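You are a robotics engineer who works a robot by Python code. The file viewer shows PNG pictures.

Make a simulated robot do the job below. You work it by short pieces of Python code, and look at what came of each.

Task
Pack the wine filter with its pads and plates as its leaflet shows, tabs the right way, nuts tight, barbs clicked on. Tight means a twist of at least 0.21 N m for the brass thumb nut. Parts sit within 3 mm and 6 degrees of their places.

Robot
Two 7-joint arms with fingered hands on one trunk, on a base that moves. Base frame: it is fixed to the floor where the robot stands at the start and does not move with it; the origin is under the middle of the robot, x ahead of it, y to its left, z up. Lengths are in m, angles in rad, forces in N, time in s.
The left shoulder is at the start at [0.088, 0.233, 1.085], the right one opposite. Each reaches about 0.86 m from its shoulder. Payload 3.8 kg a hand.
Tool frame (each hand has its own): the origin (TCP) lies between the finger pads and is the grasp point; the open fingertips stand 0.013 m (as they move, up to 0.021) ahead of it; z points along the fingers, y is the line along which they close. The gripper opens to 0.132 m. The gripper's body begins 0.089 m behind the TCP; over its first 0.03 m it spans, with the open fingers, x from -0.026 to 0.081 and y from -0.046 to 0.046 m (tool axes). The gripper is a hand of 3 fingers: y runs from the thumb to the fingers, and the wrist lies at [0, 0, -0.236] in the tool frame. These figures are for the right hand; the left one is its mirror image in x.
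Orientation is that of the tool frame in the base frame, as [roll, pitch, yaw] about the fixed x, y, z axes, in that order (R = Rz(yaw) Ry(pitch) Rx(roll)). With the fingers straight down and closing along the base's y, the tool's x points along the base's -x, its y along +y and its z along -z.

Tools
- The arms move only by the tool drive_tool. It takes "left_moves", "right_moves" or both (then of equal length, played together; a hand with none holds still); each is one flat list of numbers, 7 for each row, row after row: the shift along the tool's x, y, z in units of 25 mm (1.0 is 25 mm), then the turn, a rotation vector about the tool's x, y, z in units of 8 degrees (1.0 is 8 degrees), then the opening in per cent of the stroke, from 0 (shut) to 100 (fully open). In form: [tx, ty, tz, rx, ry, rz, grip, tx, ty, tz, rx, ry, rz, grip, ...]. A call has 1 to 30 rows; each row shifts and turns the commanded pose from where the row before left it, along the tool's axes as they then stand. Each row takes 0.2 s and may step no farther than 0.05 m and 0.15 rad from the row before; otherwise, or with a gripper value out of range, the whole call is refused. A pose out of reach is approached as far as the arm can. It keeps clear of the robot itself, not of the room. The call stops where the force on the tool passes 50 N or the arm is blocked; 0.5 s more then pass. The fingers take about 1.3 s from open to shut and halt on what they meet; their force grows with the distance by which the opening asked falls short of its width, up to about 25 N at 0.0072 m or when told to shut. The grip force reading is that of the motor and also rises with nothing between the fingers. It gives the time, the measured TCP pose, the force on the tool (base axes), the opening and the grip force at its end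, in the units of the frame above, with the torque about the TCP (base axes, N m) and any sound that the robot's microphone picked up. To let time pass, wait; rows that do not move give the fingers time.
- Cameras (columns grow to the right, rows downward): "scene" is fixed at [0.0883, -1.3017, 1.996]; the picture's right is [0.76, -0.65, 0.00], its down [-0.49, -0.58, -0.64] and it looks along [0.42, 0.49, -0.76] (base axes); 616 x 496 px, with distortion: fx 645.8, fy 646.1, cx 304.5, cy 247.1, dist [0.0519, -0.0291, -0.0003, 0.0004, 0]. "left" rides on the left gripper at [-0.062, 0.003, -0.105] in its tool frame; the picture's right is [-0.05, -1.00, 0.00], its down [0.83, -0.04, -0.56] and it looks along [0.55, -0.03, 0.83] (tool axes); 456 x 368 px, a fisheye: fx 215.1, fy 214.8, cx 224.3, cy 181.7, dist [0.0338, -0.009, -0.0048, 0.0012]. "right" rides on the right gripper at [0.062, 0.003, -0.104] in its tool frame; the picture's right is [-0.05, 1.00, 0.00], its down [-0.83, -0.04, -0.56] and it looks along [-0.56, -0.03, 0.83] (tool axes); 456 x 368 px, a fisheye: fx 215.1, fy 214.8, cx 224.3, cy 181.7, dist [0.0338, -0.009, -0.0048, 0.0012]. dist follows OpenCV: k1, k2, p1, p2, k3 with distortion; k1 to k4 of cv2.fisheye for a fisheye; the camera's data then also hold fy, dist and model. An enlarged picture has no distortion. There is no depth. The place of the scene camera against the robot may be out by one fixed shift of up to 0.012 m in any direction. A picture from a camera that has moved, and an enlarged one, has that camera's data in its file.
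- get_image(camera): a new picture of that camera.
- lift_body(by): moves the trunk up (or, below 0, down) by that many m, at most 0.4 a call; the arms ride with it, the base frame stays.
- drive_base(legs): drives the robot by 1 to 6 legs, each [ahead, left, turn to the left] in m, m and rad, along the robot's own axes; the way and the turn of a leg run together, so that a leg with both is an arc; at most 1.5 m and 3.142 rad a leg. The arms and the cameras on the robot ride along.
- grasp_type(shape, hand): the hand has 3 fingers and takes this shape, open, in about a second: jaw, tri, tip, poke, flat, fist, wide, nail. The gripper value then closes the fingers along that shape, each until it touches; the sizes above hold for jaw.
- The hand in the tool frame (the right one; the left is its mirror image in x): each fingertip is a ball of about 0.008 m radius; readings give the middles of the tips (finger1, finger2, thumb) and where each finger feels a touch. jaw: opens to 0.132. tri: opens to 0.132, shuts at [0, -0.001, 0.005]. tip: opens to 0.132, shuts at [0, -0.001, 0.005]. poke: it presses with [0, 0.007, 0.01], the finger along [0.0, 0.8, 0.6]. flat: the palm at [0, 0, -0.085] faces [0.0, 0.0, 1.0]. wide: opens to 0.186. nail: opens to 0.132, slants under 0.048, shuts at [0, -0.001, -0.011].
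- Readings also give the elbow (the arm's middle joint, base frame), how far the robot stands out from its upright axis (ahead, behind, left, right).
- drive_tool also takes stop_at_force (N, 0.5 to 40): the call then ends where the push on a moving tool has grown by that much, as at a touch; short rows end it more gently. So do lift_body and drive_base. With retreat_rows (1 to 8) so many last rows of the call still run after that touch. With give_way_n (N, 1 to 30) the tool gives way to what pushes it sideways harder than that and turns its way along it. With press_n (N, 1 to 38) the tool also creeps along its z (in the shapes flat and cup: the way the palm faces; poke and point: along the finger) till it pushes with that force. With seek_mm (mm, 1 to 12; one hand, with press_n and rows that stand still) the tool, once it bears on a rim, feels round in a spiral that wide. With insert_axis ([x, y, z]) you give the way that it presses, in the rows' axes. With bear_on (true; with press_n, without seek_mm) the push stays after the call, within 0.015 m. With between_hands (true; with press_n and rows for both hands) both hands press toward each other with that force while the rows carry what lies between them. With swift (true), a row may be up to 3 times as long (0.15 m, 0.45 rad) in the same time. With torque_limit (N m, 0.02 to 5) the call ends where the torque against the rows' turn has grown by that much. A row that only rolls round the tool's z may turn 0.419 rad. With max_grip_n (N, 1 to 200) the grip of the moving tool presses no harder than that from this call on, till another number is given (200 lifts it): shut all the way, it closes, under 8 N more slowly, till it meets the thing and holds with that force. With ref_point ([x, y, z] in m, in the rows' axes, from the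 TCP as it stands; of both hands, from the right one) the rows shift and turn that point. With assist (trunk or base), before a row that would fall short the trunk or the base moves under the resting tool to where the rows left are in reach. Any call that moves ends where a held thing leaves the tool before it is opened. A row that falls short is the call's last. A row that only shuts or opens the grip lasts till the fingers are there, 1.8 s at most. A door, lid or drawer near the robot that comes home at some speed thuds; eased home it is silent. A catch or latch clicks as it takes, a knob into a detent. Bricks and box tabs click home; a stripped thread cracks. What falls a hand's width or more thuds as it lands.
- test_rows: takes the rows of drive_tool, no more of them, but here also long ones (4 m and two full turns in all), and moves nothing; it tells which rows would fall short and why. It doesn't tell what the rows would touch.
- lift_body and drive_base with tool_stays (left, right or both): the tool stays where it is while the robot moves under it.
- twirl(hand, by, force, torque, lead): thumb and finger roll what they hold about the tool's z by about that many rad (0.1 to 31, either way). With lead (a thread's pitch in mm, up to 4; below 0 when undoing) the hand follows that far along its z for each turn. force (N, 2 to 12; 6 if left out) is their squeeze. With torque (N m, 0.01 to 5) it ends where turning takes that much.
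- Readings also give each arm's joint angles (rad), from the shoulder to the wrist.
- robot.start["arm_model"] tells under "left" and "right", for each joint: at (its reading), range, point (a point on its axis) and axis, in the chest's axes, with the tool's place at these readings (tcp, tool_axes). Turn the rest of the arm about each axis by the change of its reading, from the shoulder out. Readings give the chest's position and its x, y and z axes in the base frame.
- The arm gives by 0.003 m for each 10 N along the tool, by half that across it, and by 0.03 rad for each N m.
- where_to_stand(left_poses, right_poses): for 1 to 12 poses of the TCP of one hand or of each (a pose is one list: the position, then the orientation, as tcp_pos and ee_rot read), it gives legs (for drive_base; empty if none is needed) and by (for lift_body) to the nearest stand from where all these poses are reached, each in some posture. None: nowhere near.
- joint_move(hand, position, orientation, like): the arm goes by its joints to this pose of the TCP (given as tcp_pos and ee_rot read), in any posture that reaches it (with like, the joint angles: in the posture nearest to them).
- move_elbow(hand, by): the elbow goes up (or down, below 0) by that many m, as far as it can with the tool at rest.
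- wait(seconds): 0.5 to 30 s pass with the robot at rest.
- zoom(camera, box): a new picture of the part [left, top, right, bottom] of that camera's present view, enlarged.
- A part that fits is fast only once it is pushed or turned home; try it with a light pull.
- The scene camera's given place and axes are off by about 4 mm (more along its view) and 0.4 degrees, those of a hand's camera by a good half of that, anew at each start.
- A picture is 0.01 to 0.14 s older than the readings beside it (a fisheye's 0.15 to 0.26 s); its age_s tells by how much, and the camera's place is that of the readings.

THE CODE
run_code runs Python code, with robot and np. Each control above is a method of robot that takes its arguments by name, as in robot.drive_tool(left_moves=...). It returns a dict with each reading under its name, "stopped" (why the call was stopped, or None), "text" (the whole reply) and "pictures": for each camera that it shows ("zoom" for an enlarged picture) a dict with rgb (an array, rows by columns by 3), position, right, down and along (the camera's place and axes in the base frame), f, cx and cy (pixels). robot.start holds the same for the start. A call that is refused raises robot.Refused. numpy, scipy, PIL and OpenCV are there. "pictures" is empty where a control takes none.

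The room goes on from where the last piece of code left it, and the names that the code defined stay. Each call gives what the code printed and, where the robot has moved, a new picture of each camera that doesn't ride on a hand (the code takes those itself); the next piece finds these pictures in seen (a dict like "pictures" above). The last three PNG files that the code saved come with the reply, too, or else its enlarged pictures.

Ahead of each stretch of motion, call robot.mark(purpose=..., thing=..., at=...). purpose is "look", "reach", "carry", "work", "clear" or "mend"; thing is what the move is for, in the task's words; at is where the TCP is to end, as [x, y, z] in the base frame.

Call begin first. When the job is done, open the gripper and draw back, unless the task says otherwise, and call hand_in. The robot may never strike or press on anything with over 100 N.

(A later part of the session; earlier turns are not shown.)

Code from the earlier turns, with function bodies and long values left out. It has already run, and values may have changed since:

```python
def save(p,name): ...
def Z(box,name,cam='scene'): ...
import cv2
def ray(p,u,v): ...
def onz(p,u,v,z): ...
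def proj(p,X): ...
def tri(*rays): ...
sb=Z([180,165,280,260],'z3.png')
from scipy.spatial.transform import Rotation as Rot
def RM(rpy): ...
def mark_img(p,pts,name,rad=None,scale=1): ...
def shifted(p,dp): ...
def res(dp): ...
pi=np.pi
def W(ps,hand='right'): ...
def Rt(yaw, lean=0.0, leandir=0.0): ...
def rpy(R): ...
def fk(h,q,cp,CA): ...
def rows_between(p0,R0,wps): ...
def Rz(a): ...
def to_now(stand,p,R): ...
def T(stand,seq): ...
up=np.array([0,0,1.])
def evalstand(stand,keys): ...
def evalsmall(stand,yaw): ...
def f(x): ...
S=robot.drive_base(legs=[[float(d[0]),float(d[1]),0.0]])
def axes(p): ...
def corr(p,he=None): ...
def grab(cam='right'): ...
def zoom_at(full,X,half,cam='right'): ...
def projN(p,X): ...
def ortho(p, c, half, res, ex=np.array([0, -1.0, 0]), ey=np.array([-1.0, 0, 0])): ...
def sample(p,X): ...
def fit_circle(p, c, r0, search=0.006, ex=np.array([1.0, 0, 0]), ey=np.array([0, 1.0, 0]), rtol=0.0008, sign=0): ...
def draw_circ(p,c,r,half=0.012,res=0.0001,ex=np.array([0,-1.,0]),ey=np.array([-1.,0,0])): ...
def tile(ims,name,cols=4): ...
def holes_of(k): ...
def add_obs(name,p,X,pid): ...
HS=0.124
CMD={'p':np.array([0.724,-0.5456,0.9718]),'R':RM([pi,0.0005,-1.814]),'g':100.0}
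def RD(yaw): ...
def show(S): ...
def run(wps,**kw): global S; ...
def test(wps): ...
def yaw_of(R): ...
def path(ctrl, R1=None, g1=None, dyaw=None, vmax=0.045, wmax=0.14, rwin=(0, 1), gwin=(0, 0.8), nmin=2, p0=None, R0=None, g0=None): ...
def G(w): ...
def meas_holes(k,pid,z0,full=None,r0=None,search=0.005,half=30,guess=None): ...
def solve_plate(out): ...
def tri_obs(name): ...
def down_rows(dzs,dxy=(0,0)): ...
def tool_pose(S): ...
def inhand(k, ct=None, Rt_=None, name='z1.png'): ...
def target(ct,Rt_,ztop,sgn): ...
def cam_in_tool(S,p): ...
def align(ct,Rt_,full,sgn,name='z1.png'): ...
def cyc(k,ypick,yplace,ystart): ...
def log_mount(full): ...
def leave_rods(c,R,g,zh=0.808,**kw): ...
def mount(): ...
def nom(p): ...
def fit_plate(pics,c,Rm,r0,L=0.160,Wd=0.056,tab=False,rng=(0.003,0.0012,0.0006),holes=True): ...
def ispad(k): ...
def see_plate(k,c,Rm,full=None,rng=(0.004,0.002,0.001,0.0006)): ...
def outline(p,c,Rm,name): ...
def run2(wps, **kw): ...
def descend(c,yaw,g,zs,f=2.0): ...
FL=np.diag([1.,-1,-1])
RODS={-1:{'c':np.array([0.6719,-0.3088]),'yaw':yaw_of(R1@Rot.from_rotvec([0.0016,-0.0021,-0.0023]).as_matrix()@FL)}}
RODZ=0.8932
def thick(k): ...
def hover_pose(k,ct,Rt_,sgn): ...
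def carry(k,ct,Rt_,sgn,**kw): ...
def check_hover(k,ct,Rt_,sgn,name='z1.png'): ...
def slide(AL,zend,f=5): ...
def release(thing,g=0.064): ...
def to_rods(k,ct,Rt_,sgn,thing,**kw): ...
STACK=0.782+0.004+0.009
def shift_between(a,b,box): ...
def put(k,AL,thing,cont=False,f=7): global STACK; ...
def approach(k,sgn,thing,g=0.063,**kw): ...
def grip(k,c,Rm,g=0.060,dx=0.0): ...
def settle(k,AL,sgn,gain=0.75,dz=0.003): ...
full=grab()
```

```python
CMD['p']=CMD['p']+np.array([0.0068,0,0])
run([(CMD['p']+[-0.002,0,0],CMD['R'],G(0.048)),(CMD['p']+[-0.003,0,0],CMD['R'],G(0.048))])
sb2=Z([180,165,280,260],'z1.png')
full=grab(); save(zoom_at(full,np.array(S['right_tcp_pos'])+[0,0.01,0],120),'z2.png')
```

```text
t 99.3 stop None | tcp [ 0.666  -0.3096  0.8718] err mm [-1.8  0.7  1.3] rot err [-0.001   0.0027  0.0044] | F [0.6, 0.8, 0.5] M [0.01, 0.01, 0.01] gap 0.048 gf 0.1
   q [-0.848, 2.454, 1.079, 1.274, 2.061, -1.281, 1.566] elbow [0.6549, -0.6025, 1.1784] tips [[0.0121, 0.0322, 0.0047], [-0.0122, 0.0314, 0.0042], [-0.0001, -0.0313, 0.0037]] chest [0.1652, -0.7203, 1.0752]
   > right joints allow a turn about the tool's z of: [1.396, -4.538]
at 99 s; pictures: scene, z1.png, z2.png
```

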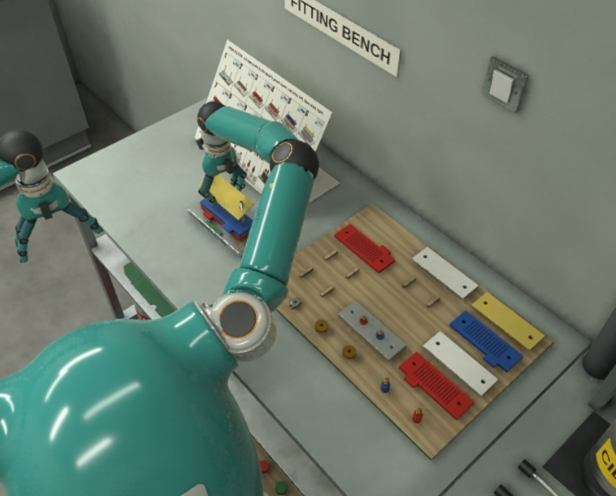

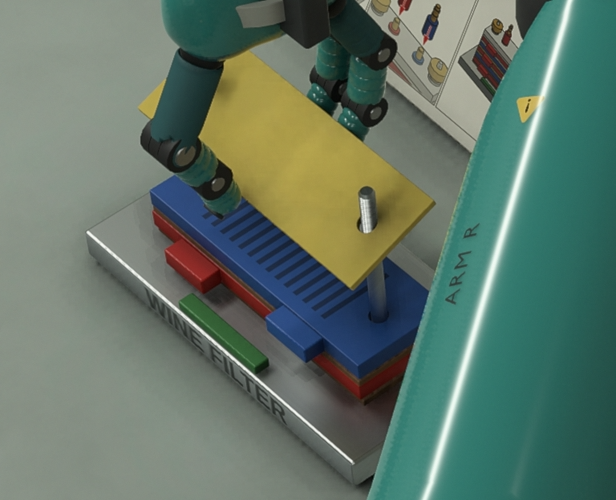

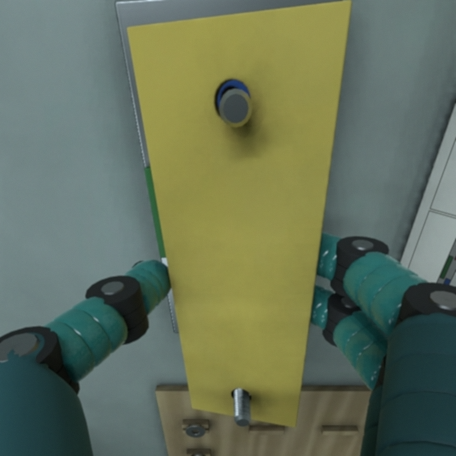

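```python
p=CMD['p'].copy()
run2([(np.array([p[0]+0.0005,p[1],z]),CMD['R'],G(0.048)) for z in (0.866,0.85,0.835,0.828,0.826)],stop_at_force=3)
sb2=Z([180,165,280,260],'z1.png')
full=grab(); save(zoom_at(full,np.array(S['right_tcp_pos'])+[0,0.01,0],120),'z2.png'); Z([400,50,456,130],'z3.png','left');
```

```text
t 101.7 stop None | tcp [ 0.6668 -0.3102  0.8282] err mm [-1.5  0.1  2.2] rot err [-0.001   0.0027  0.0044] | F [0.3, 0.4, -0.4] M [0.0, 0.0, 0.01] gap 0.048 gf 0.0
   q [-0.927, 2.482, 1.054, 1.274, 2.066, -1.18, 1.562] elbow [0.6551, -0.5914, 1.1638] tips [[0.0121, 0.0322, 0.0047], [-0.0122, 0.0314, 0.0042], [-0.0001, -0.0328, 0.0041]] chest [0.1652, -0.7204, 1.0752]
   > right joints allow a turn about the tool's z of: [1.396, -4.538]
at 102 s; pictures: scene, z1.png, z2.png, z3.png
```

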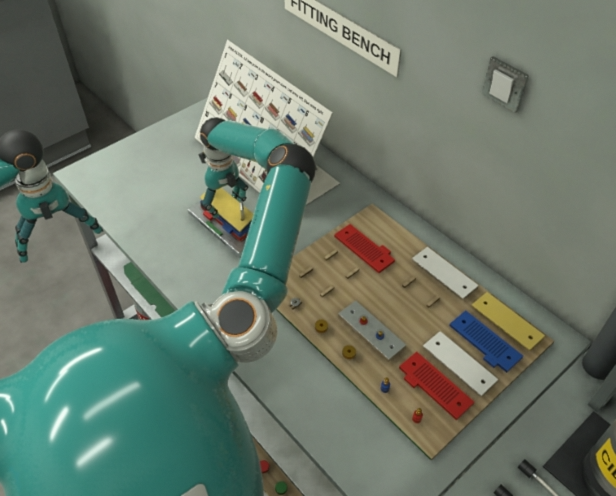

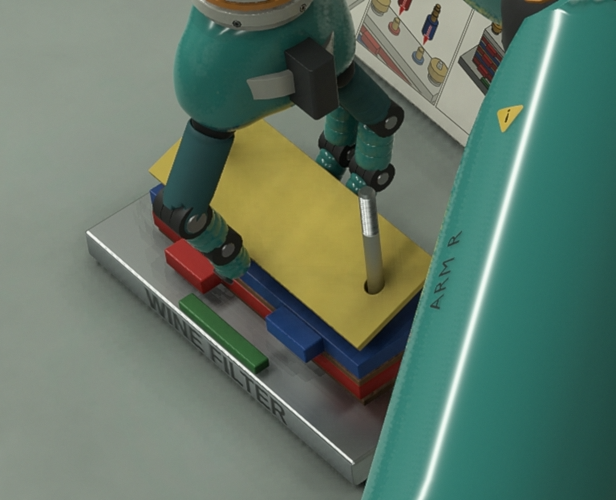

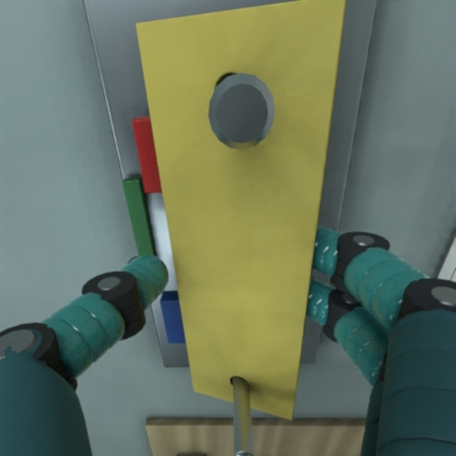

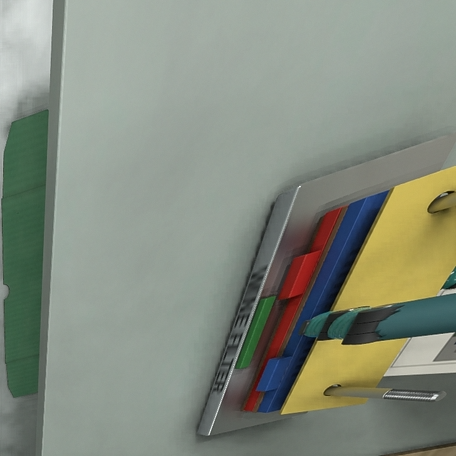

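```python
run([(CMD['p']+[0.002,0,0],CMD['R'],G(0.056)),(CMD['p']+[0.004,0,0],CMD['R'],G(0.066)),(CMD['p']+[0.004,0,0],CMD['R'],G(0.066))])
sb2=Z([180,165,280,260],'z1.png'); Z([400,50,456,130],'z3.png','left');
```

```text
t 102.4 stop None | tcp [ 0.671  -0.3099  0.829 ] err mm [-1.3  0.4  3. ] rot err [-0.001   0.0027  0.0044] | F [0.7, 0.5, -0.1] M [-0.02, -0.01, 0.02] gap 0.065 gf 0.0
   q [-0.93, 2.482, 1.054, 1.26, 2.07, -1.182, 1.548] elbow [0.6543, -0.5918, 1.165] tips [[0.0126, 0.0411, 0.0049], [-0.0124, 0.0412, 0.0053], [0.0005, -0.0426, 0.0048]] chest [0.1652, -0.7204, 1.0752]
   > right joints allow a turn about the tool's z of: [1.396, -4.538]
at 102 s; pictures: scene, z1.png, z3.png
```

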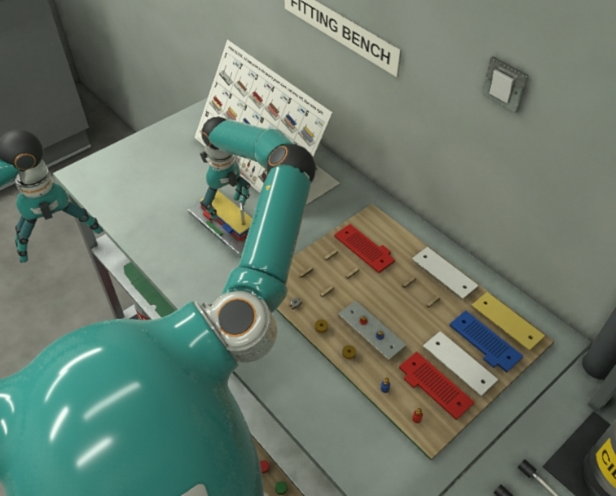

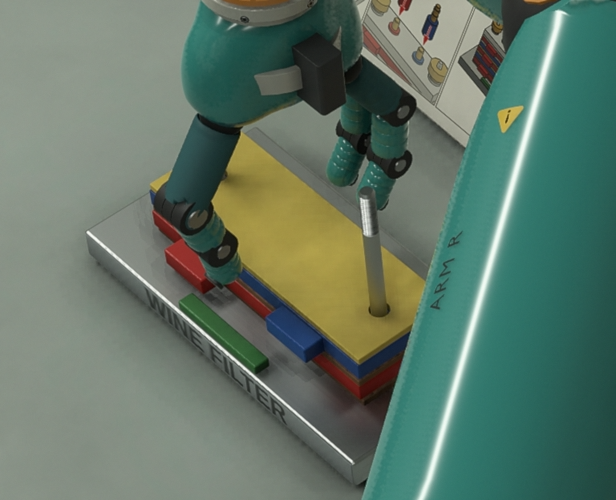

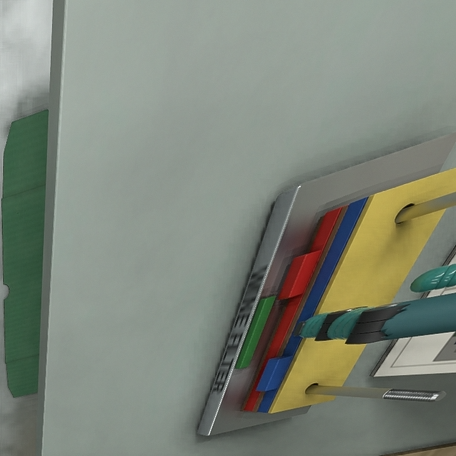

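```python
STACK+=0.004; print(STACK)
def carry(k,ct,Rt_,sgn,**kw):
    tpc,TRc=hover_pose(k,ct,Rt_,sgn); p=CMD['p']
    via=np.array([0.69+0.15*(p[0]-0.69),min(-0.49,p[1]+0.09),0.928])
    wp=path([p+up*0.075,via,tpc+[0,-0.025,0.018],tpc+up*0.010],TRc,rwin=(0.12,0.85),**kw)
    return wp+[(tpc+up*dz,TRc,wp[-1][2]) for dz in (0.004,0.0)]
def enter(k,AL):
    # down until the underside is 6 mm above the thread's end
    p=AL['p']; ze=0.8715+thick(k)+AL['ct'][2]; z0=CMD['p'][2]
    zs=[z for z in (z0-0.002,z0-0.004,z0-0.0065,z0-0.009,z0-0.013,z0-0.018) if z>ze+0.004]+[ze+0.002,ze]
    return run2([(np.array([p[0],p[1],z]),AL['R'],0.0) for z in zs],stop_at_force=3.5)
def check_rods(k,AL,name='z2.png'):
    full=grab()
    c,Rm,ct,Rt_,pics=see_plate(k,CMD['p']+CMD['R']@AL['ct'],CMD['R']@AL['Rt'],full,rng=(0.001,0.0006,0.0004))
    ims=[];rr=[];hh=[];gs=[]
    for s in (1,-1):
        h=c+Rm[:,0]*s*HS/2; X=np.array([h[0],h[1],RODZ]); z=nom(zoom_at(nom(full),(X+h)/2,30))
        cc,r,e,g=fit_circle(z,X,0.003,0.003,rtol=0.0004); ims.append(draw_circ(z,cc,r,0.009,0.00005)); rr.append(cc); hh.append(h); gs.append(round(g,2))
    tile(ims,name)
    dn=(rr[0]-hh[0])*[1,1,0]; side=Rm[:,1]*[1,1,0]; df=np.dot(rr[1]-hh[1],side)
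    dyaw=(np.dot(dn,side)-df)/HS
    print('near off mm',np.round(dn*1000,2),'far side off',np.round(df*side*1000,2),'dyaw',round(dyaw,4),gs,'rods yaw',round(yaw_of(Rm)+dyaw,4),'centre',(rr[0]-Rm[:,0]*HS/2)[:2])
    p=hh[0]+Rz(dyaw)@(CMD['p']-hh[0])+dn
    tilt=np.linalg.norm(Rot.from_matrix(Rt_@FL).as_rotvec()[:2])
    return dict(p=p,R=Rz(dyaw)@CMD['R'],ct=ct,Rt=Rt_,ok=min(gs)>0.75 and np.linalg.norm(dn)<0.002 and abs(df)<0.002 and tilt<0.04,off=np.linalg.norm(dn),df=df)
def finish(k,AL):
    global STACK
    h=thick(k)+AL['ct'][2]; zend=STACK+h+0.0005; p=AL['p']; z0=CMD['p'][2]
    zs=list(np.arange(z0-0.001,0.8605+h,-0.0011)); z=zs[-1]
    for st in (0.003,0.005,0.015,0.015,0.015):
        if z-st>zend+0.003: z-=st; zs.append(z)
    zs=[z for z in zs if z>zend+0.0015]+[zend+0.001,zend]
    run2([(np.array([p[0],p[1],z]),AL['R'],0.0) for z in zs],stop_at_force=3.0)
    full=grab(); save(full,'r.png')
    c,Rm,ct,Rt_,pics=see_plate(k,CMD['p']+CMD['R']@AL['ct'],CMD['R']@AL['Rt'],full,rng=(0.001,0.0006,0.0004))
    assert S['right_tcp_pos'][2]<zend+0.005 and S['right_finger_gap']>0.047,'stopped early'
    STACK+=thick(k)
c,Rm,ct,Rt_,pics=approach('redC',1,'second red plate')
sb2=Z([180,165,280,260],'z2.png'); print(shift_between(sb,sb2,(75,215,125,275)),shift_between(sb,sb2,(330,440,380,484)))
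```

```text
0.812
t 106.7 stop None | tcp [ 0.7281 -0.9772  0.8102] err mm [-2.4  0.2  2.2] rot err [0.006  0.0017 0.0052] | F [0.2, 0.2, 0.5] M [0.02, 0.0, -0.02] gap 0.0639 gf 0.1
   q [-0.845, 0.408, 1.307, 1.984, 1.398, -1.686, 0.445] elbow [0.4481, -1.0857, 1.02] tips [[0.012, 0.0405, 0.0054], [-0.0119, 0.0395, 0.0053], [-0.0002, -0.0412, 0.0038]] chest [0.1653, -0.7208, 1.0788]
   > right joints allow a turn about the tool's z of: [2.618, -3.491]
redC at [ 0.7326 -0.9783  0.7755] yaw 1.5816 | in tool mm [-0.91  2.14 32.45] rot [-0.0078 -0.0113  0.0062] fit 0.037 0.92 82
(0, 0, 0.99) (0, 0, 0.99)
at 107 s; pictures: scene, z1.png, z2.png
```

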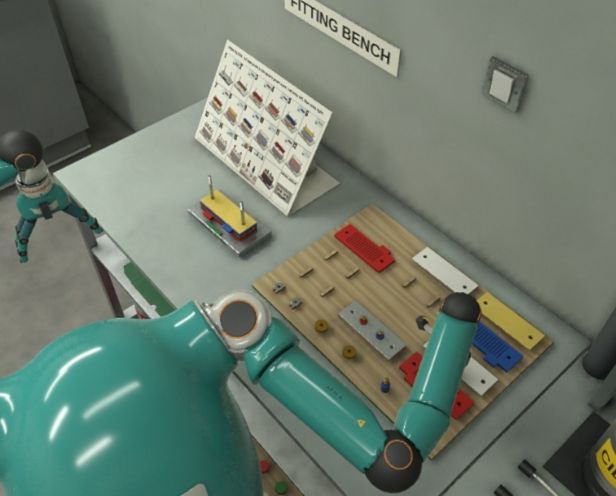

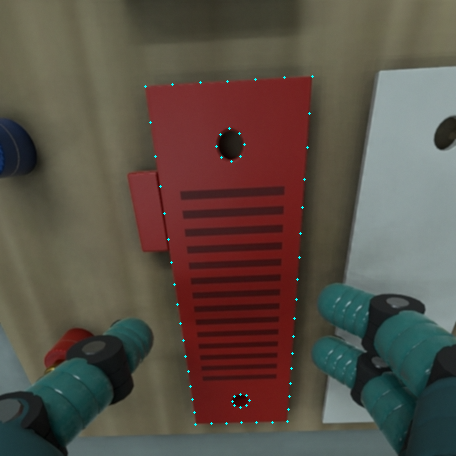

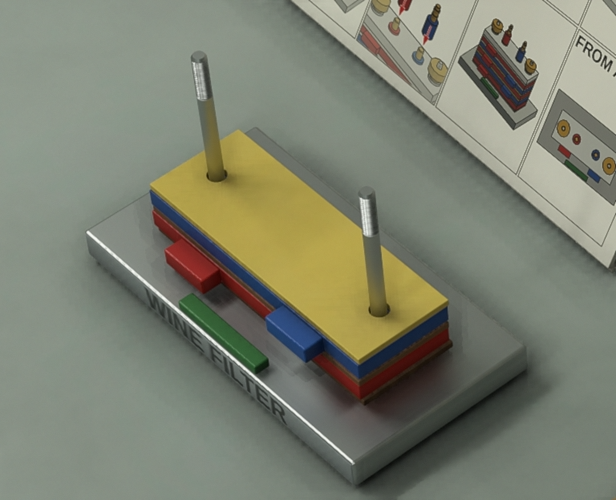

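```python
def resync(dp,dyaw=0.0):
    CMD['p']=CMD['p']+dp; CMD['R']=Rz(dyaw)@CMD['R']
dp=np.array([-0.0016,0.0003,0.0021]); resync(dp,0.004); c=c+dp; Rm=Rz(0.004)@Rm
RODS[1]['c']=np.array([0.6724,-0.3134])
ct,Rt_=grip('redC',c,Rm,g=0.0575,dx=-0.0004)
AL=to_rods('redC',ct,Rt_,1,'second red plate')
```

```text
t 109.3 stop stopped in row 9 (right hand): the force on the tool changed by as much as was asked; the commanded pose now lies on the row's line, as far along as the tool got | tcp [ 0.73   -0.9779  0.7837] err mm [0. 0. 0.] rot err [0. 0. 0.] | F [0.0, -0.6, -0.1] M [-0.01, -0.03, -0.01] gap 0.0573 gf 0.0
   q [-0.812, 0.396, 1.25, 1.963, 1.342, -1.646, 0.438] elbow [0.4514, -1.0814, 1.0015] tips [[0.0119, 0.0369, 0.0045], [-0.0117, 0.037, 0.0049], [0.0001, -0.0377, 0.0038]] chest [0.1651, -0.7208, 1.0787]
   > right_touch: [-, [-0.0141, 0.037, 0.0144], -]
   > right joints allow a turn about the tool's z of: [2.618, -3.491]
   > stopped in row 9 (right hand): the force on the tool changed by as much as was asked; the commanded pose now lies on the row's line, as far along as the tool got
t 110.3 stop None | tcp [ 0.7302 -0.9778  0.7836] err mm [-0.   0.2  0.9] rot err [ 0.004  -0.0015 -0.0026] | F [1.2, 0.6, 0.7] M [0.01, -0.08, 0.0] gap 0.0516 gf 12.2
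   q [-0.812, 0.396, 1.25, 1.963, 1.34, -1.646, 0.438] elbow [0.4514, -1.0814, 1.0015] tips [[0.0123, 0.0338, 0.0053], [-0.0126, 0.034, 0.0049], [0.0005, -0.0337, 0.0045]] chest [0.1652, -0.7208, 1.0787]
   > right_mean force: [0.18, -0.17, 0.77]
   > right_touch: [[0.0107, 0.0284, 0.0062], [-0.0122, 0.0284, 0.0065], [0.0011, -0.0276, 0.0037]]
   > right joints allow a turn about the tool's z of: [2.618, -3.491]
redC at [ 0.7309 -0.9776  0.7779] yaw 1.5897 | in tool mm [0.38 0.67 4.81] rot [-0.0054 -0.008  -0.0042] fit 0.028 0.89 82
t 114.9 stop None | tcp [ 0.6763 -0.3155  0.9147] err mm [ 4.5 -1.7  1.7] rot err [-0.0019 -0.0009 -0.0016] | F [0.9, 0.3, -0.9] M [-0.04, 0.0, 0.04] gap 0.051 gf 11.8
   q [-0.873, 2.403, 1.234, 1.251, 1.993, -1.414, 1.569] elbow [0.6644, -0.614, 1.181] tips [[0.0123, 0.0338, 0.0053], [-0.0126, 0.034, 0.0049], [0.0005, -0.0337, 0.0045]] chest [0.1657, -0.7212, 1.0782]
   > right_touch: [[0.0114, 0.0284, 0.0057], [-0.0128, 0.0283, 0.0043], [0.0, -0.0285, 0.0035]]
   > right joints allow a turn about the tool's z of: [1.396, -4.538]
redC at [ 0.6727 -0.3119  0.9087] yaw 1.6243 | in tool mm [1.88 1.04 4.29] rot [-0.0064 -0.0231 -0.0056] fit 0.032 0.82 82
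hole 5.17 0.94 vs model [0. 0. 0.] | rod 3.07 0.81 | off mm [-1.69 -0.15 -0.  ] yaw errs -0.0016 -0.0013 dyaw -0.0003 | rods centre seen [ 0.6709 -0.3122]
at 115 s; pictures: scene, z2.png, z1.png
```

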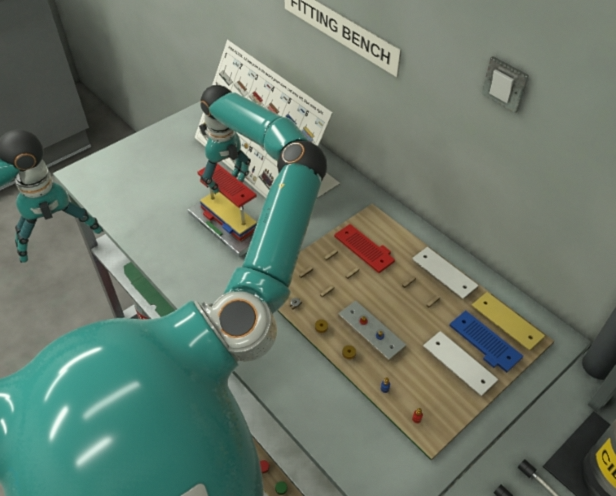

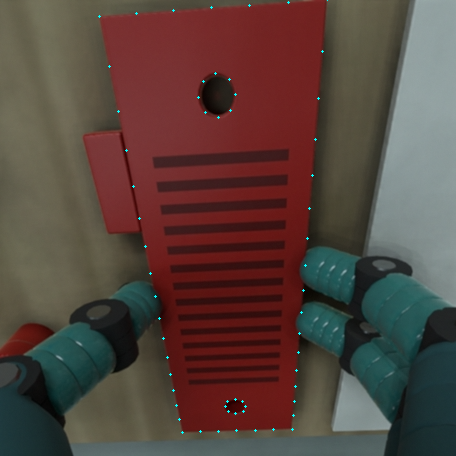

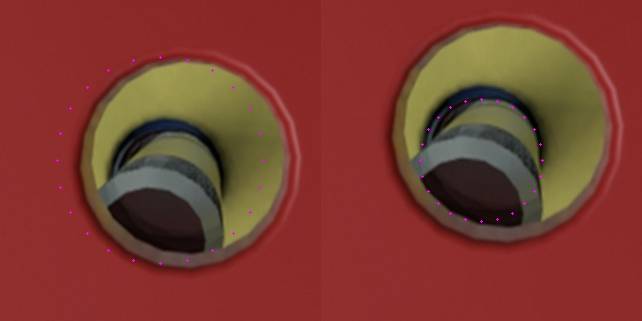

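```python
def pose_err(full):
    e1=np.array(S['right_tcp_pos'])-CMD['p']
    r1=Rot.from_matrix(RM(S['right_ee_rot'])@CMD['R'].T).as_rotvec(); r2=Rot.from_matrix(axes(full)@axes(nom(full)).T).as_rotvec(); r=(r1+r2)/2
    mp,mR=mount(); e2=np.array(full['position'])-Rot.from_rotvec(r).as_matrix()@CMD['R']@mp-CMD['p']
    return (e1+e2)/2,r
def fit_rod_in_hole(z,guess,hb,rh,search=0.0018):
    # uses only the arcs that show inside the hole
    o=np.array(z['position']); th=np.linspace(0,2*pi,72,endpoint=False); D=np.c_[np.cos(th),np.sin(th),0*th]
    best=None
    res=0.00005; half=0.009; c0=np.array([hb[0],hb[1],RODZ]); ex=np.array([1.,0,0]);ey=np.array([0,1.,0])
    im=cv2.GaussianBlur(ortho(z,c0,half,res,ex,ey).astype('float32'),(0,0),2); m=(im.shape[0]-1)//2
    gx=cv2.Sobel(im,cv2.CV_32F,1,0);gy=cv2.Sobel(im,cv2.CV_32F,0,1)
    k=(o[2]-RODZ)/(o[2]-hb[2]); hc=o+(hb-o)*k; hr=rh*k-0.0006
    for dx in np.arange(-search,search,0.0001):
        for dy in np.arange(-search,search,0.0001):
            cc=np.array([guess[0]+dx,guess[1]+dy,RODZ]); sc_=0;n=0
            for r in (0.00295,0.00385):
                P=cc+D*r; ok=np.linalg.norm((P-hc)[:,:2],axis=1)<hr
                u=np.round((P[ok,0]-c0[0])/res+m).astype(int);v=np.round((P[ok,1]-c0[1])/res+m).astype(int)
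                g=np.linalg.norm(gx[v,u]*D[ok,0:1]+gy[v,u]*D[ok,1:2],axis=1); sc_+=np.sqrt(g).sum(); n+=ok.sum()
            s_=sc_/(n+15)
            if best is None or s_>best[0]: best=(s_,cc,n/144)
    return best[1],best[0],best[2]
def check_hover(k,ct,Rt_,sgn,name='z1.png'):
    full=grab(); log_mount(full)
    c,Rm,ct,Rt_,pics=see_plate(k,CMD['p']+CMD['R']@ct,CMD['R']@Rt_,full,rng=(0.0012,0.0007,0.0004))
    hn=c+Rm[:,0]*HS/2-Rm[:,2]*thick(k)
    z=nom(zoom_at(nom(full),hn,26))
    hb,rh,eh,gh=fit_circle(z,hn,0.0051,0.001,rtol=0.0003)
    dh=hb-hn
    if gh<0.6: hb=hn
    e,r=pose_err(full); ax=Rz(RODS[sgn]['yaw'])[:,0]
    pred=np.r_[RODS[sgn]['c'],RODZ]+ax*HS/2-e*[1,1,0]-np.cross(r,hn-CMD['p'])*[1,1,0]
    cc,score,vis=fit_rod_in_hole(z,pred,hb,0.005)
    tile([draw_circ(z,hb,rh,0.008,0.00005),draw_circ(z,cc,0.00295,0.008,0.00005)],name)
    dyaw=(RODS[sgn]['yaw']-yaw_of(Rm)-0.8*r[2]+pi)%(2*pi)-pi
    dn=(cc-hb)*[1,1,0]
    print('hole',round(rh*1000,2),round(gh,2),'vs model',np.round(dh*1000,2),'| rod score',round(score,1),'visible',round(vis,2),'vs predicted',np.round((cc-pred)*1000,2),'| off mm',np.round(dn*1000,2),'pose err',np.round(e*1000,1),np.round(r,4),'dyaw',round(dyaw,4))
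    p=hb+Rz(dyaw)@(CMD['p']-hb)+dn
    return dict(p=p,R=Rz(dyaw)@CMD['R'],ct=ct,Rt=Rt_,off=np.linalg.norm(dn),full=full,vis=vis,dev=np.linalg.norm(cc-pred),dh=np.linalg.norm(dh),e=e)
AL=check_hover('redC',ct,Rt_,1,'z2.png')
assert 0.003<AL['off']<0.006
AL=settle('redC',AL,1,gain=0.9)
```

```text
redC at [ 0.6726 -0.3133  0.9083] yaw 1.6214 | in tool mm [0.45 0.91 4.75] rot [-0.0033 -0.0147 -0.0027] fit 0.022 1.0 82
hole 5.17 1.0 vs model [-0.24  0.08  0.  ] | rod score 8.2 visible 0.39 vs predicted [0.  0.7 0. ] | off mm [-4.24  1.95 -0.  ] pose err [ 4.1 -1.3  1.5] [-0.001  -0.001  -0.0015] dyaw 0.0026
t 115.6 stop None | tcp [ 0.6714 -0.3133  0.9114] err mm [ 3.3 -1.2  1.4] rot err [-0.0019 -0.0009 -0.0032] | F [-0.6, -0.6, -1.0] M [-0.01, -0.02, 0.01] gap 0.051 gf 12.2
   q [-0.876, 2.414, 1.232, 1.253, 1.995, -1.405, 1.578] elbow [0.6629, -0.6103, 1.1811] tips [[0.0123, 0.0338, 0.0053], [-0.0126, 0.034, 0.0049], [0.0005, -0.0337, 0.0045]] chest [0.1657, -0.7211, 1.0782]
   > right_touch: [[0.0111, 0.0281, 0.0053], [-0.012, 0.0288, 0.0051], [0.0002, -0.0279, 0.0042]]
   > right joints allow a turn about the tool's z of: [1.396, -4.538]
redC at [ 0.669  -0.3116  0.9052] yaw 1.6241 | in tool mm [0.38 0.9  4.79] rot [-0.0027 -0.0147 -0.0028] fit 0.037 1.0 82
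hole 5.05 0.99 vs model [-0.02 -0.28  0.  ] | rod score 8.7 visible 0.85 vs predicted [-0.9  0.5  0. ] | off mm [-0.89 -0.5  -0.  ] pose err [ 3.3 -0.4  2. ] [-0.0013  0.0001 -0.0031] dyaw 0.0012
at 116 s; pictures: scene, z2.png, z1.png
```

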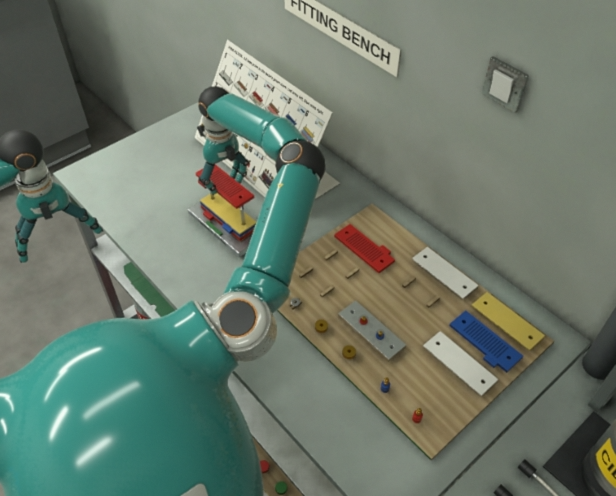

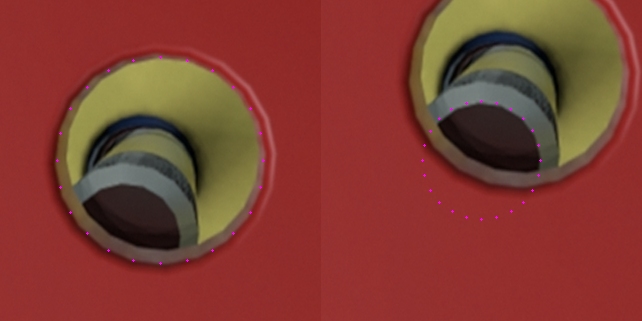

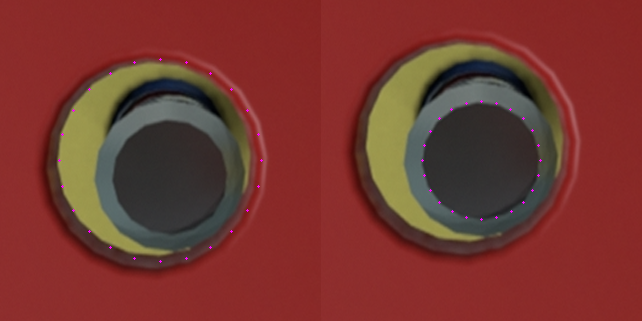

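```python
enter('redC',AL); assert S['stopped'] is None
A2=check_rods('redC',AL)
```

```text
t 117.5 stop None | tcp [ 0.6716 -0.3122  0.8868] err mm [4.3 0.4 1.5] rot err [-0.0019 -0.0009 -0.0045] | F [-0.1, 0.2, -0.5] M [-0.03, -0.02, 0.0] gap 0.051 gf 11.6
   q [-0.913, 2.421, 1.213, 1.272, 1.993, -1.344, 1.587] elbow [0.662, -0.6064, 1.1768] tips [[0.0123, 0.0338, 0.0053], [-0.0126, 0.034, 0.0049], [0.0005, -0.0337, 0.0045]] chest [0.1657, -0.7212, 1.0782]
   > right_touch: [[0.0111, 0.0276, 0.0045], [-0.0124, 0.0291, 0.0043], [0.0, -0.0286, 0.004]]
   > right joints allow a turn about the tool's z of: [1.396, -4.538]
redC at [ 0.6682 -0.3121  0.8805] yaw 1.6261 | in tool mm [0.44 0.92 4.77] rot [-0.0028 -0.0211 -0.0035] fit 0.021 1.0 82
near off mm [ 0.81 -1.02  0.  ] far side off [ 1.03  0.06 -0.  ] dyaw 0.0023 [1.0, 0.93] rods yaw 1.6284 centre [ 0.669  -0.3131]
at 118 s; pictures: scene, z2.png
```

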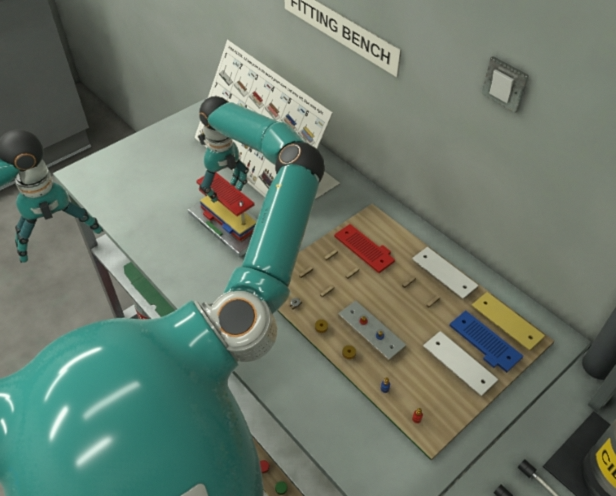

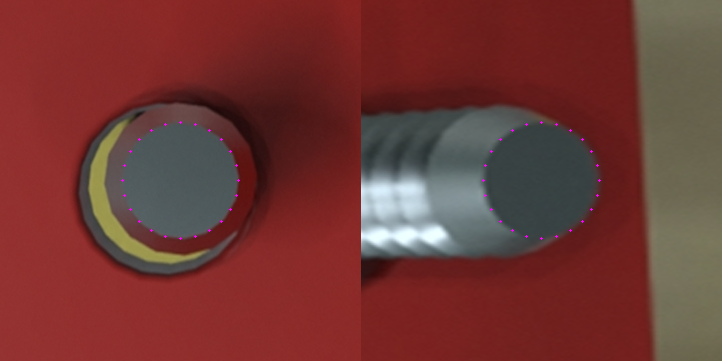

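```python
finish('redC',A2)
sb2=Z([180,165,280,260],'z1.png')
```

```text
t 122.0 stop None | tcp [ 0.6725 -0.313   0.8274] err mm [4.3 0.6 1.1] rot err [-0.0019 -0.0009 -0.0078] | F [0.0, -0.3, -0.4] M [0.0, 0.03, 0.0] gap 0.051 gf 11.9
   q [-0.988, 2.463, 1.129, 1.274, 2.021, -1.187, 1.574] elbow [0.6612, -0.5977, 1.1603] tips [[0.0123, 0.0338, 0.0053], [-0.0126, 0.034, 0.0049], [0.0005, -0.0337, 0.0045]] chest [0.1643, -0.7219, 1.08]
   > right_touch: [[0.0105, 0.0284, 0.0049], [-0.0114, 0.0286, 0.0047], [0.0003, -0.0281, 0.0039]]
   > right joints allow a turn about the tool's z of: [1.396, -4.538]
redC at [ 0.6691 -0.313   0.8215] yaw 1.6281 | in tool mm [0.47 0.92 4.74] rot [-0.0042 -0.0153 -0.0033] fit 0.022 0.99 82
at 122 s; pictures: scene, r.png, z1.png
```

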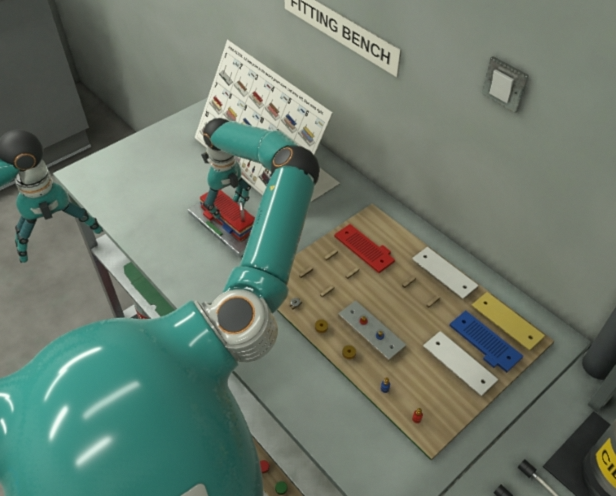

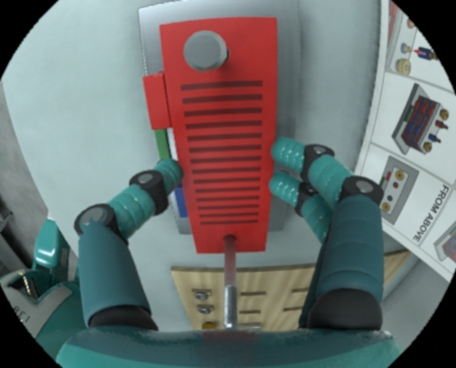

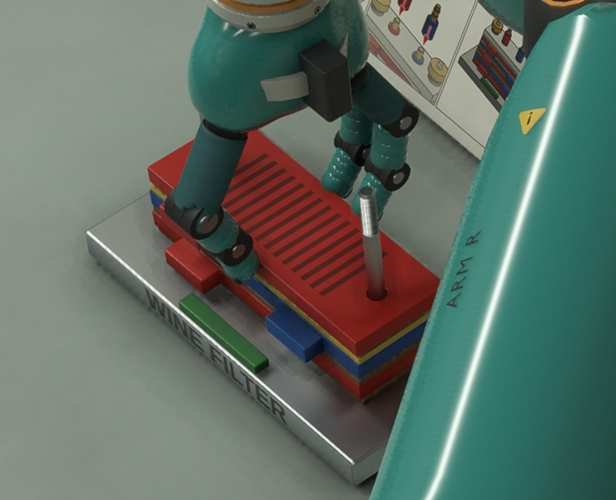

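```python
release('second red plate')
resync(np.array([0.0036,0.0,0.0014]),-0.0035)
c,Rm,ct,Rt_,pics=approach('yelC',1,'second yellow pad')
sb2=Z([180,165,280,260],'z2.png'); print(shift_between(sb,sb2,(75,215,125,275)),shift_between(sb,sb2,(330,440,380,484)))
```

```text
t 123.1 stop None | tcp [ 0.6726 -0.3133  0.8288] err mm [4.4 0.3 2.5] rot err [-0.0019 -0.0009 -0.0078] | F [-0.7, -0.5, -0.1] M [0.04, 0.01, 0.01] gap 0.0631 gf 0.0
   q [-0.988, 2.461, 1.129, 1.276, 2.021, -1.189, 1.574] elbow [0.6638, -0.5974, 1.1621] tips [[0.012, 0.0394, 0.0048], [-0.0121, 0.0403, 0.0054], [0.0005, -0.041, 0.0038]] chest [0.1643, -0.722, 1.08]
   > right_mean force: [0.06, -0.23, -0.33]
   > right joints allow a turn about the tool's z of: [1.396, -4.538]
t 127.6 stop None | tcp [ 0.9746 -0.9712  0.8074] err mm [ 0.6  1.2 -0.6] rot err [ 0.005   0.0007 -0.0018] | F [-0.1, -1.0, -0.2] M [0.02, 0.0, 0.03] gap 0.0631 gf 0.1
   q [-0.562, 1.241, 1.037, 0.627, 1.491, -1.541, -0.03] elbow [0.6774, -0.9395, 1.0558] tips [[0.012, 0.0394, 0.0048], [-0.0121, 0.0403, 0.0054], [0.0005, -0.041, 0.0038]] chest [0.1643, -0.722, 1.0798]
   > right joints allow a turn about the tool's z of: [2.967, -2.967]
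yelC at [ 0.9727 -0.9731  0.7798] yaw 1.5824 | in tool mm [-0.73 -1.32 28.15] rot [-0.0133 -0.0134  0.0053] fit 0.037 0.95 122
(0, 0, 0.99) (0, 0, 0.97)
at 128 s; pictures: scene, z1.png, z2.png
```

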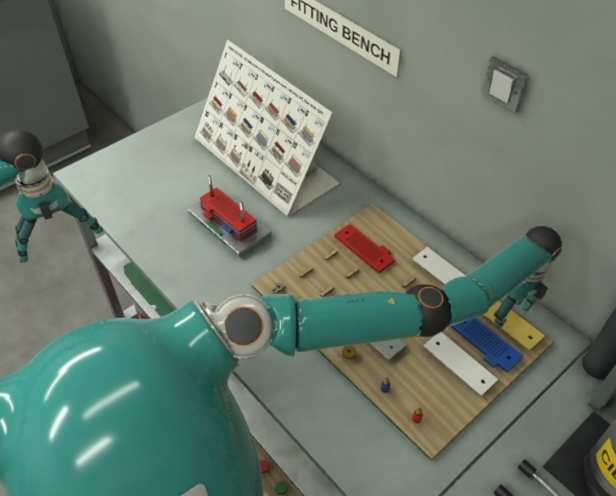

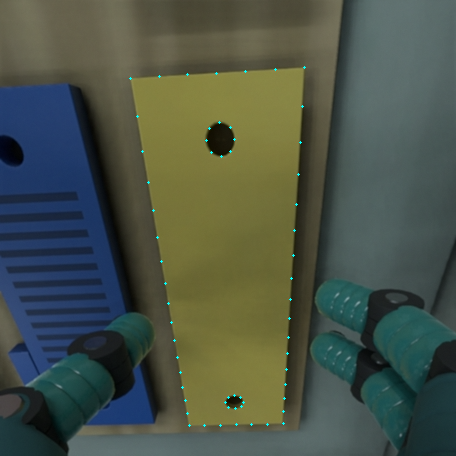

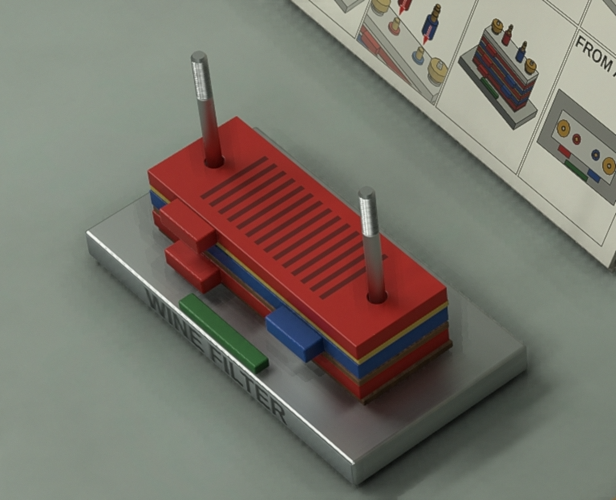

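```python
def grip(k,c,Rm,g=0.060,dx=0.0):
    yaw=yaw_of(Rm); cc=c-RD(yaw)[:,1]*0.0004+[dx,0,0]
    if ispad(k):
        ze=c[2]+0.0039; descend(cc,yaw,G(g),[0.798,0.790,ze+0.003,ze+0.001,ze],f=2.5)
    else:
        descend(cc,yaw,G(g),[0.798,0.790,0.7865,0.785,0.784,0.783,0.782,0.781,0.780,0.779,0.778],f=2.2)
        assert S['stopped'] and S['right_tcp_pos'][2]<0.7862, 'touch not as expected'
        CMD['p'][2]-=0.001
    assert CMD['p'][2]<0.7862
    run([(CMD['p'],CMD['R'],0.0)],max_grip_n=10 if ispad(k) else (12 if k!='top' else 18))
    full=grab(); log_mount(full)
    c,Rm,ct,Rt_,pics=see_plate(k,c,Rm,full); outline(pics[2],c,Rm,'z3.png')
    tilt=np.linalg.norm(Rot.from_matrix(Rt_@FL).as_rotvec()[:2])
    assert 0.048<S['right_finger_gap']<0.055 and tilt<0.06 and abs(ct[1])<0.003,'grip not as expected'
    return ct,Rt_
RODS[1]['c']=np.array([0.6724,-0.3130])
ct,Rt_=grip('yelC',c,Rm,g=0.0585)
AL=to_rods('yelC',ct,Rt_,1,'second yellow pad')
```

```text
t 129.3 stop None | tcp [ 0.9722 -0.9729  0.7833] err mm [-0.1  0.2 -0.4] rot err [ 0.004  -0.0015  0.0016] | F [-0.9, -1.4, 0.4] M [-0.04, 0.01, 0.0] gap 0.0584 gf 0.1
   q [-0.518, 1.208, 0.998, 0.641, 1.47, -1.506, -0.026] elbow [0.674, -0.9402, 1.0443] tips [[0.0123, 0.0367, 0.0052], [-0.012, 0.0371, 0.0052], [-0.0005, -0.0384, 0.0039]] chest [0.1643, -0.7219, 1.0798]
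   > right joints allow a turn about the tool's z of: [2.967, -2.967]
t 130.4 stop None | tcp [ 0.9719 -0.9732  0.7832] err mm [-0.4 -0.1 -0.5] rot err [0.004  0.0006 0.0016] | F [-0.1, -0.2, 1.2] M [-0.01, -0.06, 0.0] gap 0.0516 gf 10.2
   q [-0.52, 1.208, 0.998, 0.642, 1.47, -1.506, -0.026] elbow [0.6728, -0.9403, 1.0393] tips [[0.0125, 0.0348, 0.0052], [-0.0124, 0.0338, 0.0055], [0.0, -0.0356, 0.0044]] chest [0.1643, -0.7219, 1.0798]
   > right_mean force: [0.22, -0.12, 0.5]
   > right_touch: [[0.0121, 0.0275, 0.0051], [-0.0115, 0.0289, 0.007], [-0.0007, -0.0279, 0.0038]]
   > right joints allow a turn about the tool's z of: [2.967, -2.967]
yelC at [ 0.9726 -0.9723  0.7812] yaw 1.5755 | in tool mm [0.85 0.25 2.54] rot [-0.0003 -0.0106  0.0069] fit 0.038 0.93 122
t 135.6 stop None | tcp [ 0.6706 -0.3131  0.9052] err mm [-1.6  0.8 -0.5] rot err [ 0.003   0.0055 -0.0027] | F [-0.1, 0.2, -0.1] M [-0.03, -0.01, 0.03] gap 0.0507 gf 10.2
   q [-0.86, 2.416, 1.189, 1.271, 2.011, -1.37, 1.573] elbow [0.6625, -0.6101, 1.1838] tips [[0.0125, 0.0348, 0.0052], [-0.0124, 0.0338, 0.0055], [0.0006, -0.0342, 0.0034]] chest [0.1637, -0.722, 1.0793]
   > right_touch: [[0.0124, 0.0281, 0.0051], [-0.0107, 0.0274, 0.0054], [-0.0004, -0.0279, 0.0041]]
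   > right joints allow a turn about the tool's z of: [1.396, -4.538]
yelC at [ 0.6728 -0.3128  0.9028] yaw 1.6225 | in tool mm [1.02 0.67 2.93] rot [ 0.0057 -0.0042  0.0072] fit 0.032 0.98 122
hole 5.07 1.0 vs model [ 0.17 -0.05  0.  ] | rod score 8.3 visible 0.8 vs predicted [-0.2 -0.4  0. ] | off mm [ 0.87 -1.28 -0.  ] pose err [-1.8  0.7 -0.5] [ 0.0034  0.005  -0.0023] dyaw 0.0021
at 136 s; pictures: scene, z3.png, z1.png
```

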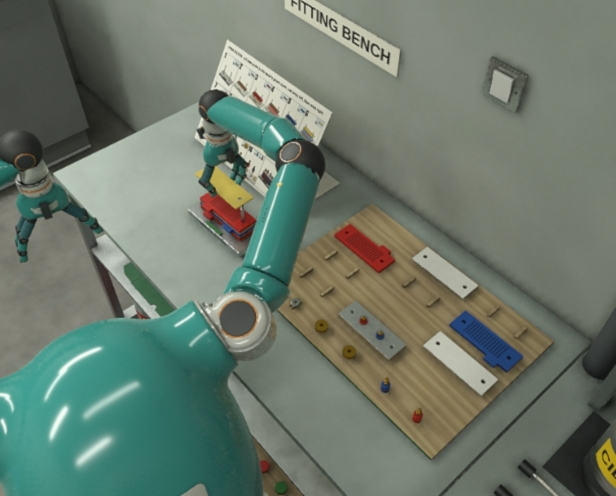

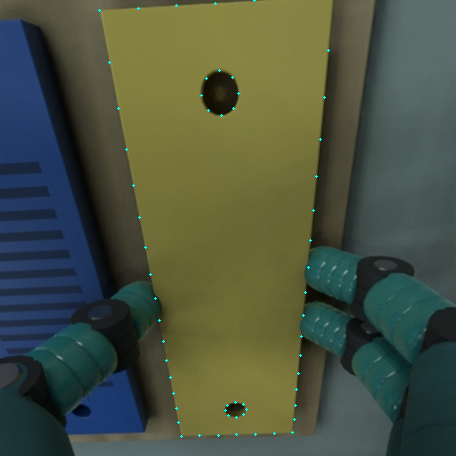

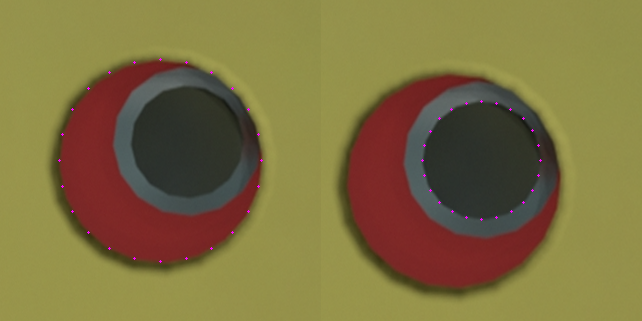

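```python
enter('yelC',AL); assert S['stopped'] is None
A2=check_rods('yelC',AL)
```

```text
t 137.7 stop None | tcp [ 0.672  -0.3142  0.8783] err mm [-1.2  1.  -0.1] rot err [ 0.003   0.0055 -0.0048] | F [0.1, -1.0, 0.5] M [-0.01, 0.0, 0.01] gap 0.0507 gf 10.0
   q [-0.904, 2.412, 1.187, 1.288, 2.0, -1.314, 1.574] elbow [0.6649, -0.6083, 1.177] tips [[0.0125, 0.0348, 0.0052], [-0.0117, 0.0329, 0.0048], [0.0006, -0.0342, 0.0034]] chest [0.1653, -0.7207, 1.0763]
   > right_touch: [[0.0119, 0.028, 0.0046], [-0.0106, 0.0273, 0.005], [0.0008, -0.0277, 0.0042]]
   > right joints allow a turn about the tool's z of: [1.396, -4.538]
yelC at [ 0.6737 -0.3141  0.8755] yaw 1.6238 | in tool mm [0.97 0.54 2.89] rot [ 0.0042 -0.0098  0.0081] fit 0.037 0.93 122
near off mm [1.6  0.54 0.  ] far side off [-0.71 -0.04  0.  ] dyaw -0.0188 [0.66, 0.98] rods yaw 1.605 centre [ 0.6753 -0.3136]
at 138 s; pictures: scene, z2.png
```

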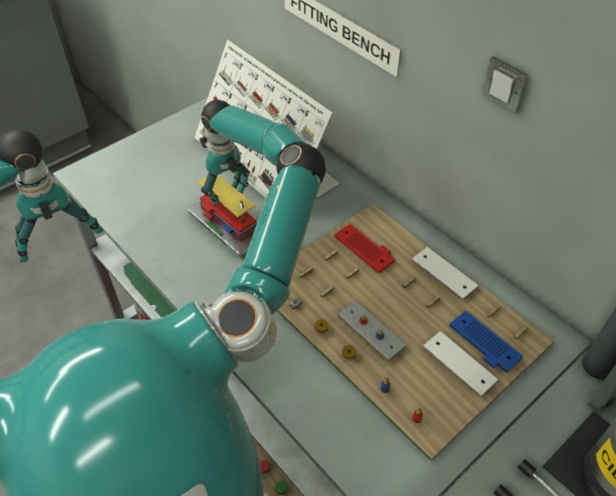

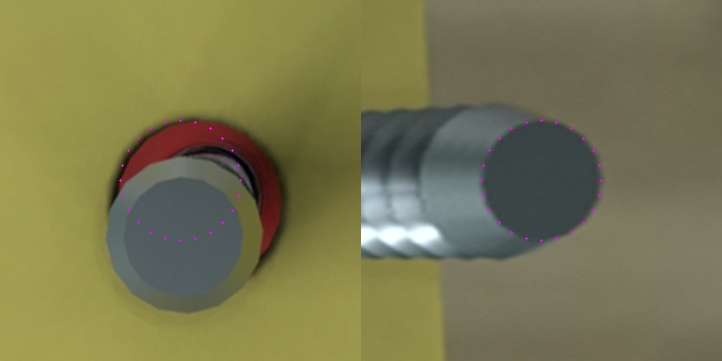

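```python
def fit_rod_top(z,guess,search=0.0025):
    g0=np.array([guess[0],guess[1],RODZ]); cc,s_,_=fit_rod_in_hole(z,g0,g0,0.05,search)
    c2,r,e,g=fit_circle(z,cc,0.00295,0.0003,rtol=0.0003)
    return (c2 if g>0.8 else cc),r,s_,g
def check_rods(k,AL,name='z2.png'):
    full=grab()
    c,Rm,ct,Rt_,pics=see_plate(k,CMD['p']+CMD['R']@AL['ct'],CMD['R']@AL['Rt'],full,rng=(0.001,0.0006,0.0004))
    ims=[];rr=[];hh=[];gs=[]
    for s in (1,-1):
        h=c+Rm[:,0]*s*HS/2; X=np.array([h[0],h[1],RODZ]); z=nom(zoom_at(nom(full),(X+h)/2,30))
        cc,r,e,g=fit_rod_top(z,X,0.002) if s>0 else fit_circle(z,X,0.003,0.003,rtol=0.0004)
        ims.append(draw_circ(z,cc,r,0.009,0.00005)); rr.append(cc); hh.append(h); gs.append(round(g,2))
    tile(ims,name)
    dn=(rr[0]-hh[0])*[1,1,0]; side=Rm[:,1]*[1,1,0]; df=np.dot(rr[1]-hh[1],side)
    dyaw=(np.dot(dn,side)-df)/HS
    print('near off mm',np.round(dn*1000,2),'far side off',np.round(df*side*1000,2),'dyaw',round(dyaw,4),gs,'rods yaw',round(yaw_of(Rm)+dyaw,4),'centre',(rr[0]-Rm[:,0]*HS/2)[:2])
    # shift by the mean of both; small turns are hardly followed by the wrist
    mid=(hh[0]+hh[1])/2; sh=dn-side*(np.dot(dn,side)-df)/2
    p=mid+Rz(dyaw)@(CMD['p']-mid)+sh
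    tilt=np.linalg.norm(Rot.from_matrix(Rt_@FL).as_rotvec()[:2])
    return dict(p=p,R=Rz(dyaw)@CMD['R'],ct=ct,Rt=Rt_,ok=min(gs)>0.75 and np.linalg.norm(dn)<0.0018 and abs(df)<0.0016 and tilt<0.04 and abs(dyaw)<0.012,off=np.linalg.norm(dn),df=df)
A2=check_rods('yelC',AL); assert A2['ok']
finish('yelC',A2)
sb2=Z([180,165,280,260],'z1.png')
```

```text
yelC at [ 0.6737 -0.3141  0.8756] yaw 1.6237 | in tool mm [0.98 0.54 2.88] rot [ 0.004  -0.0098  0.0082] fit 0.041 0.93 122
near off mm [-1.22  0.38  0.  ] far side off [-0.7  -0.04  0.  ] dyaw 0.004 [1.0, 0.98] rods yaw 1.6277 centre [ 0.6725 -0.3137]
t 141.9 stop None | tcp [ 0.6724 -0.3141  0.8289] err mm [0.2 0.7 0.5] rot err [0.0031 0.0046 0.0012] | F [0.5, 0.2, 0.7] M [0.01, 0.02, -0.01] gap 0.0507 gf 10.0
   q [-1.0, 2.456, 1.141, 1.279, 2.012, -1.183, 1.557] elbow [0.6612, -0.5987, 1.1621] tips [[0.0126, 0.0333, 0.0046], [-0.0117, 0.0329, 0.0048], [0.0006, -0.0342, 0.0034]] chest [0.1657, -0.7227, 1.0811]
   > right_touch: [[0.0125, 0.0279, 0.0055], [-0.0107, 0.028, 0.0053], [-0.0001, -0.028, 0.0044]]
   > right joints allow a turn about the tool's z of: [1.571, -4.538]
yelC at [ 0.6726 -0.3137  0.8255] yaw 1.6269 | in tool mm [0.98 0.45 2.87] rot [ 0.0039 -0.0118  0.009 ] fit 0.031 0.97 122
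at 142 s; pictures: scene, z2.png, r.png, z1.png
```

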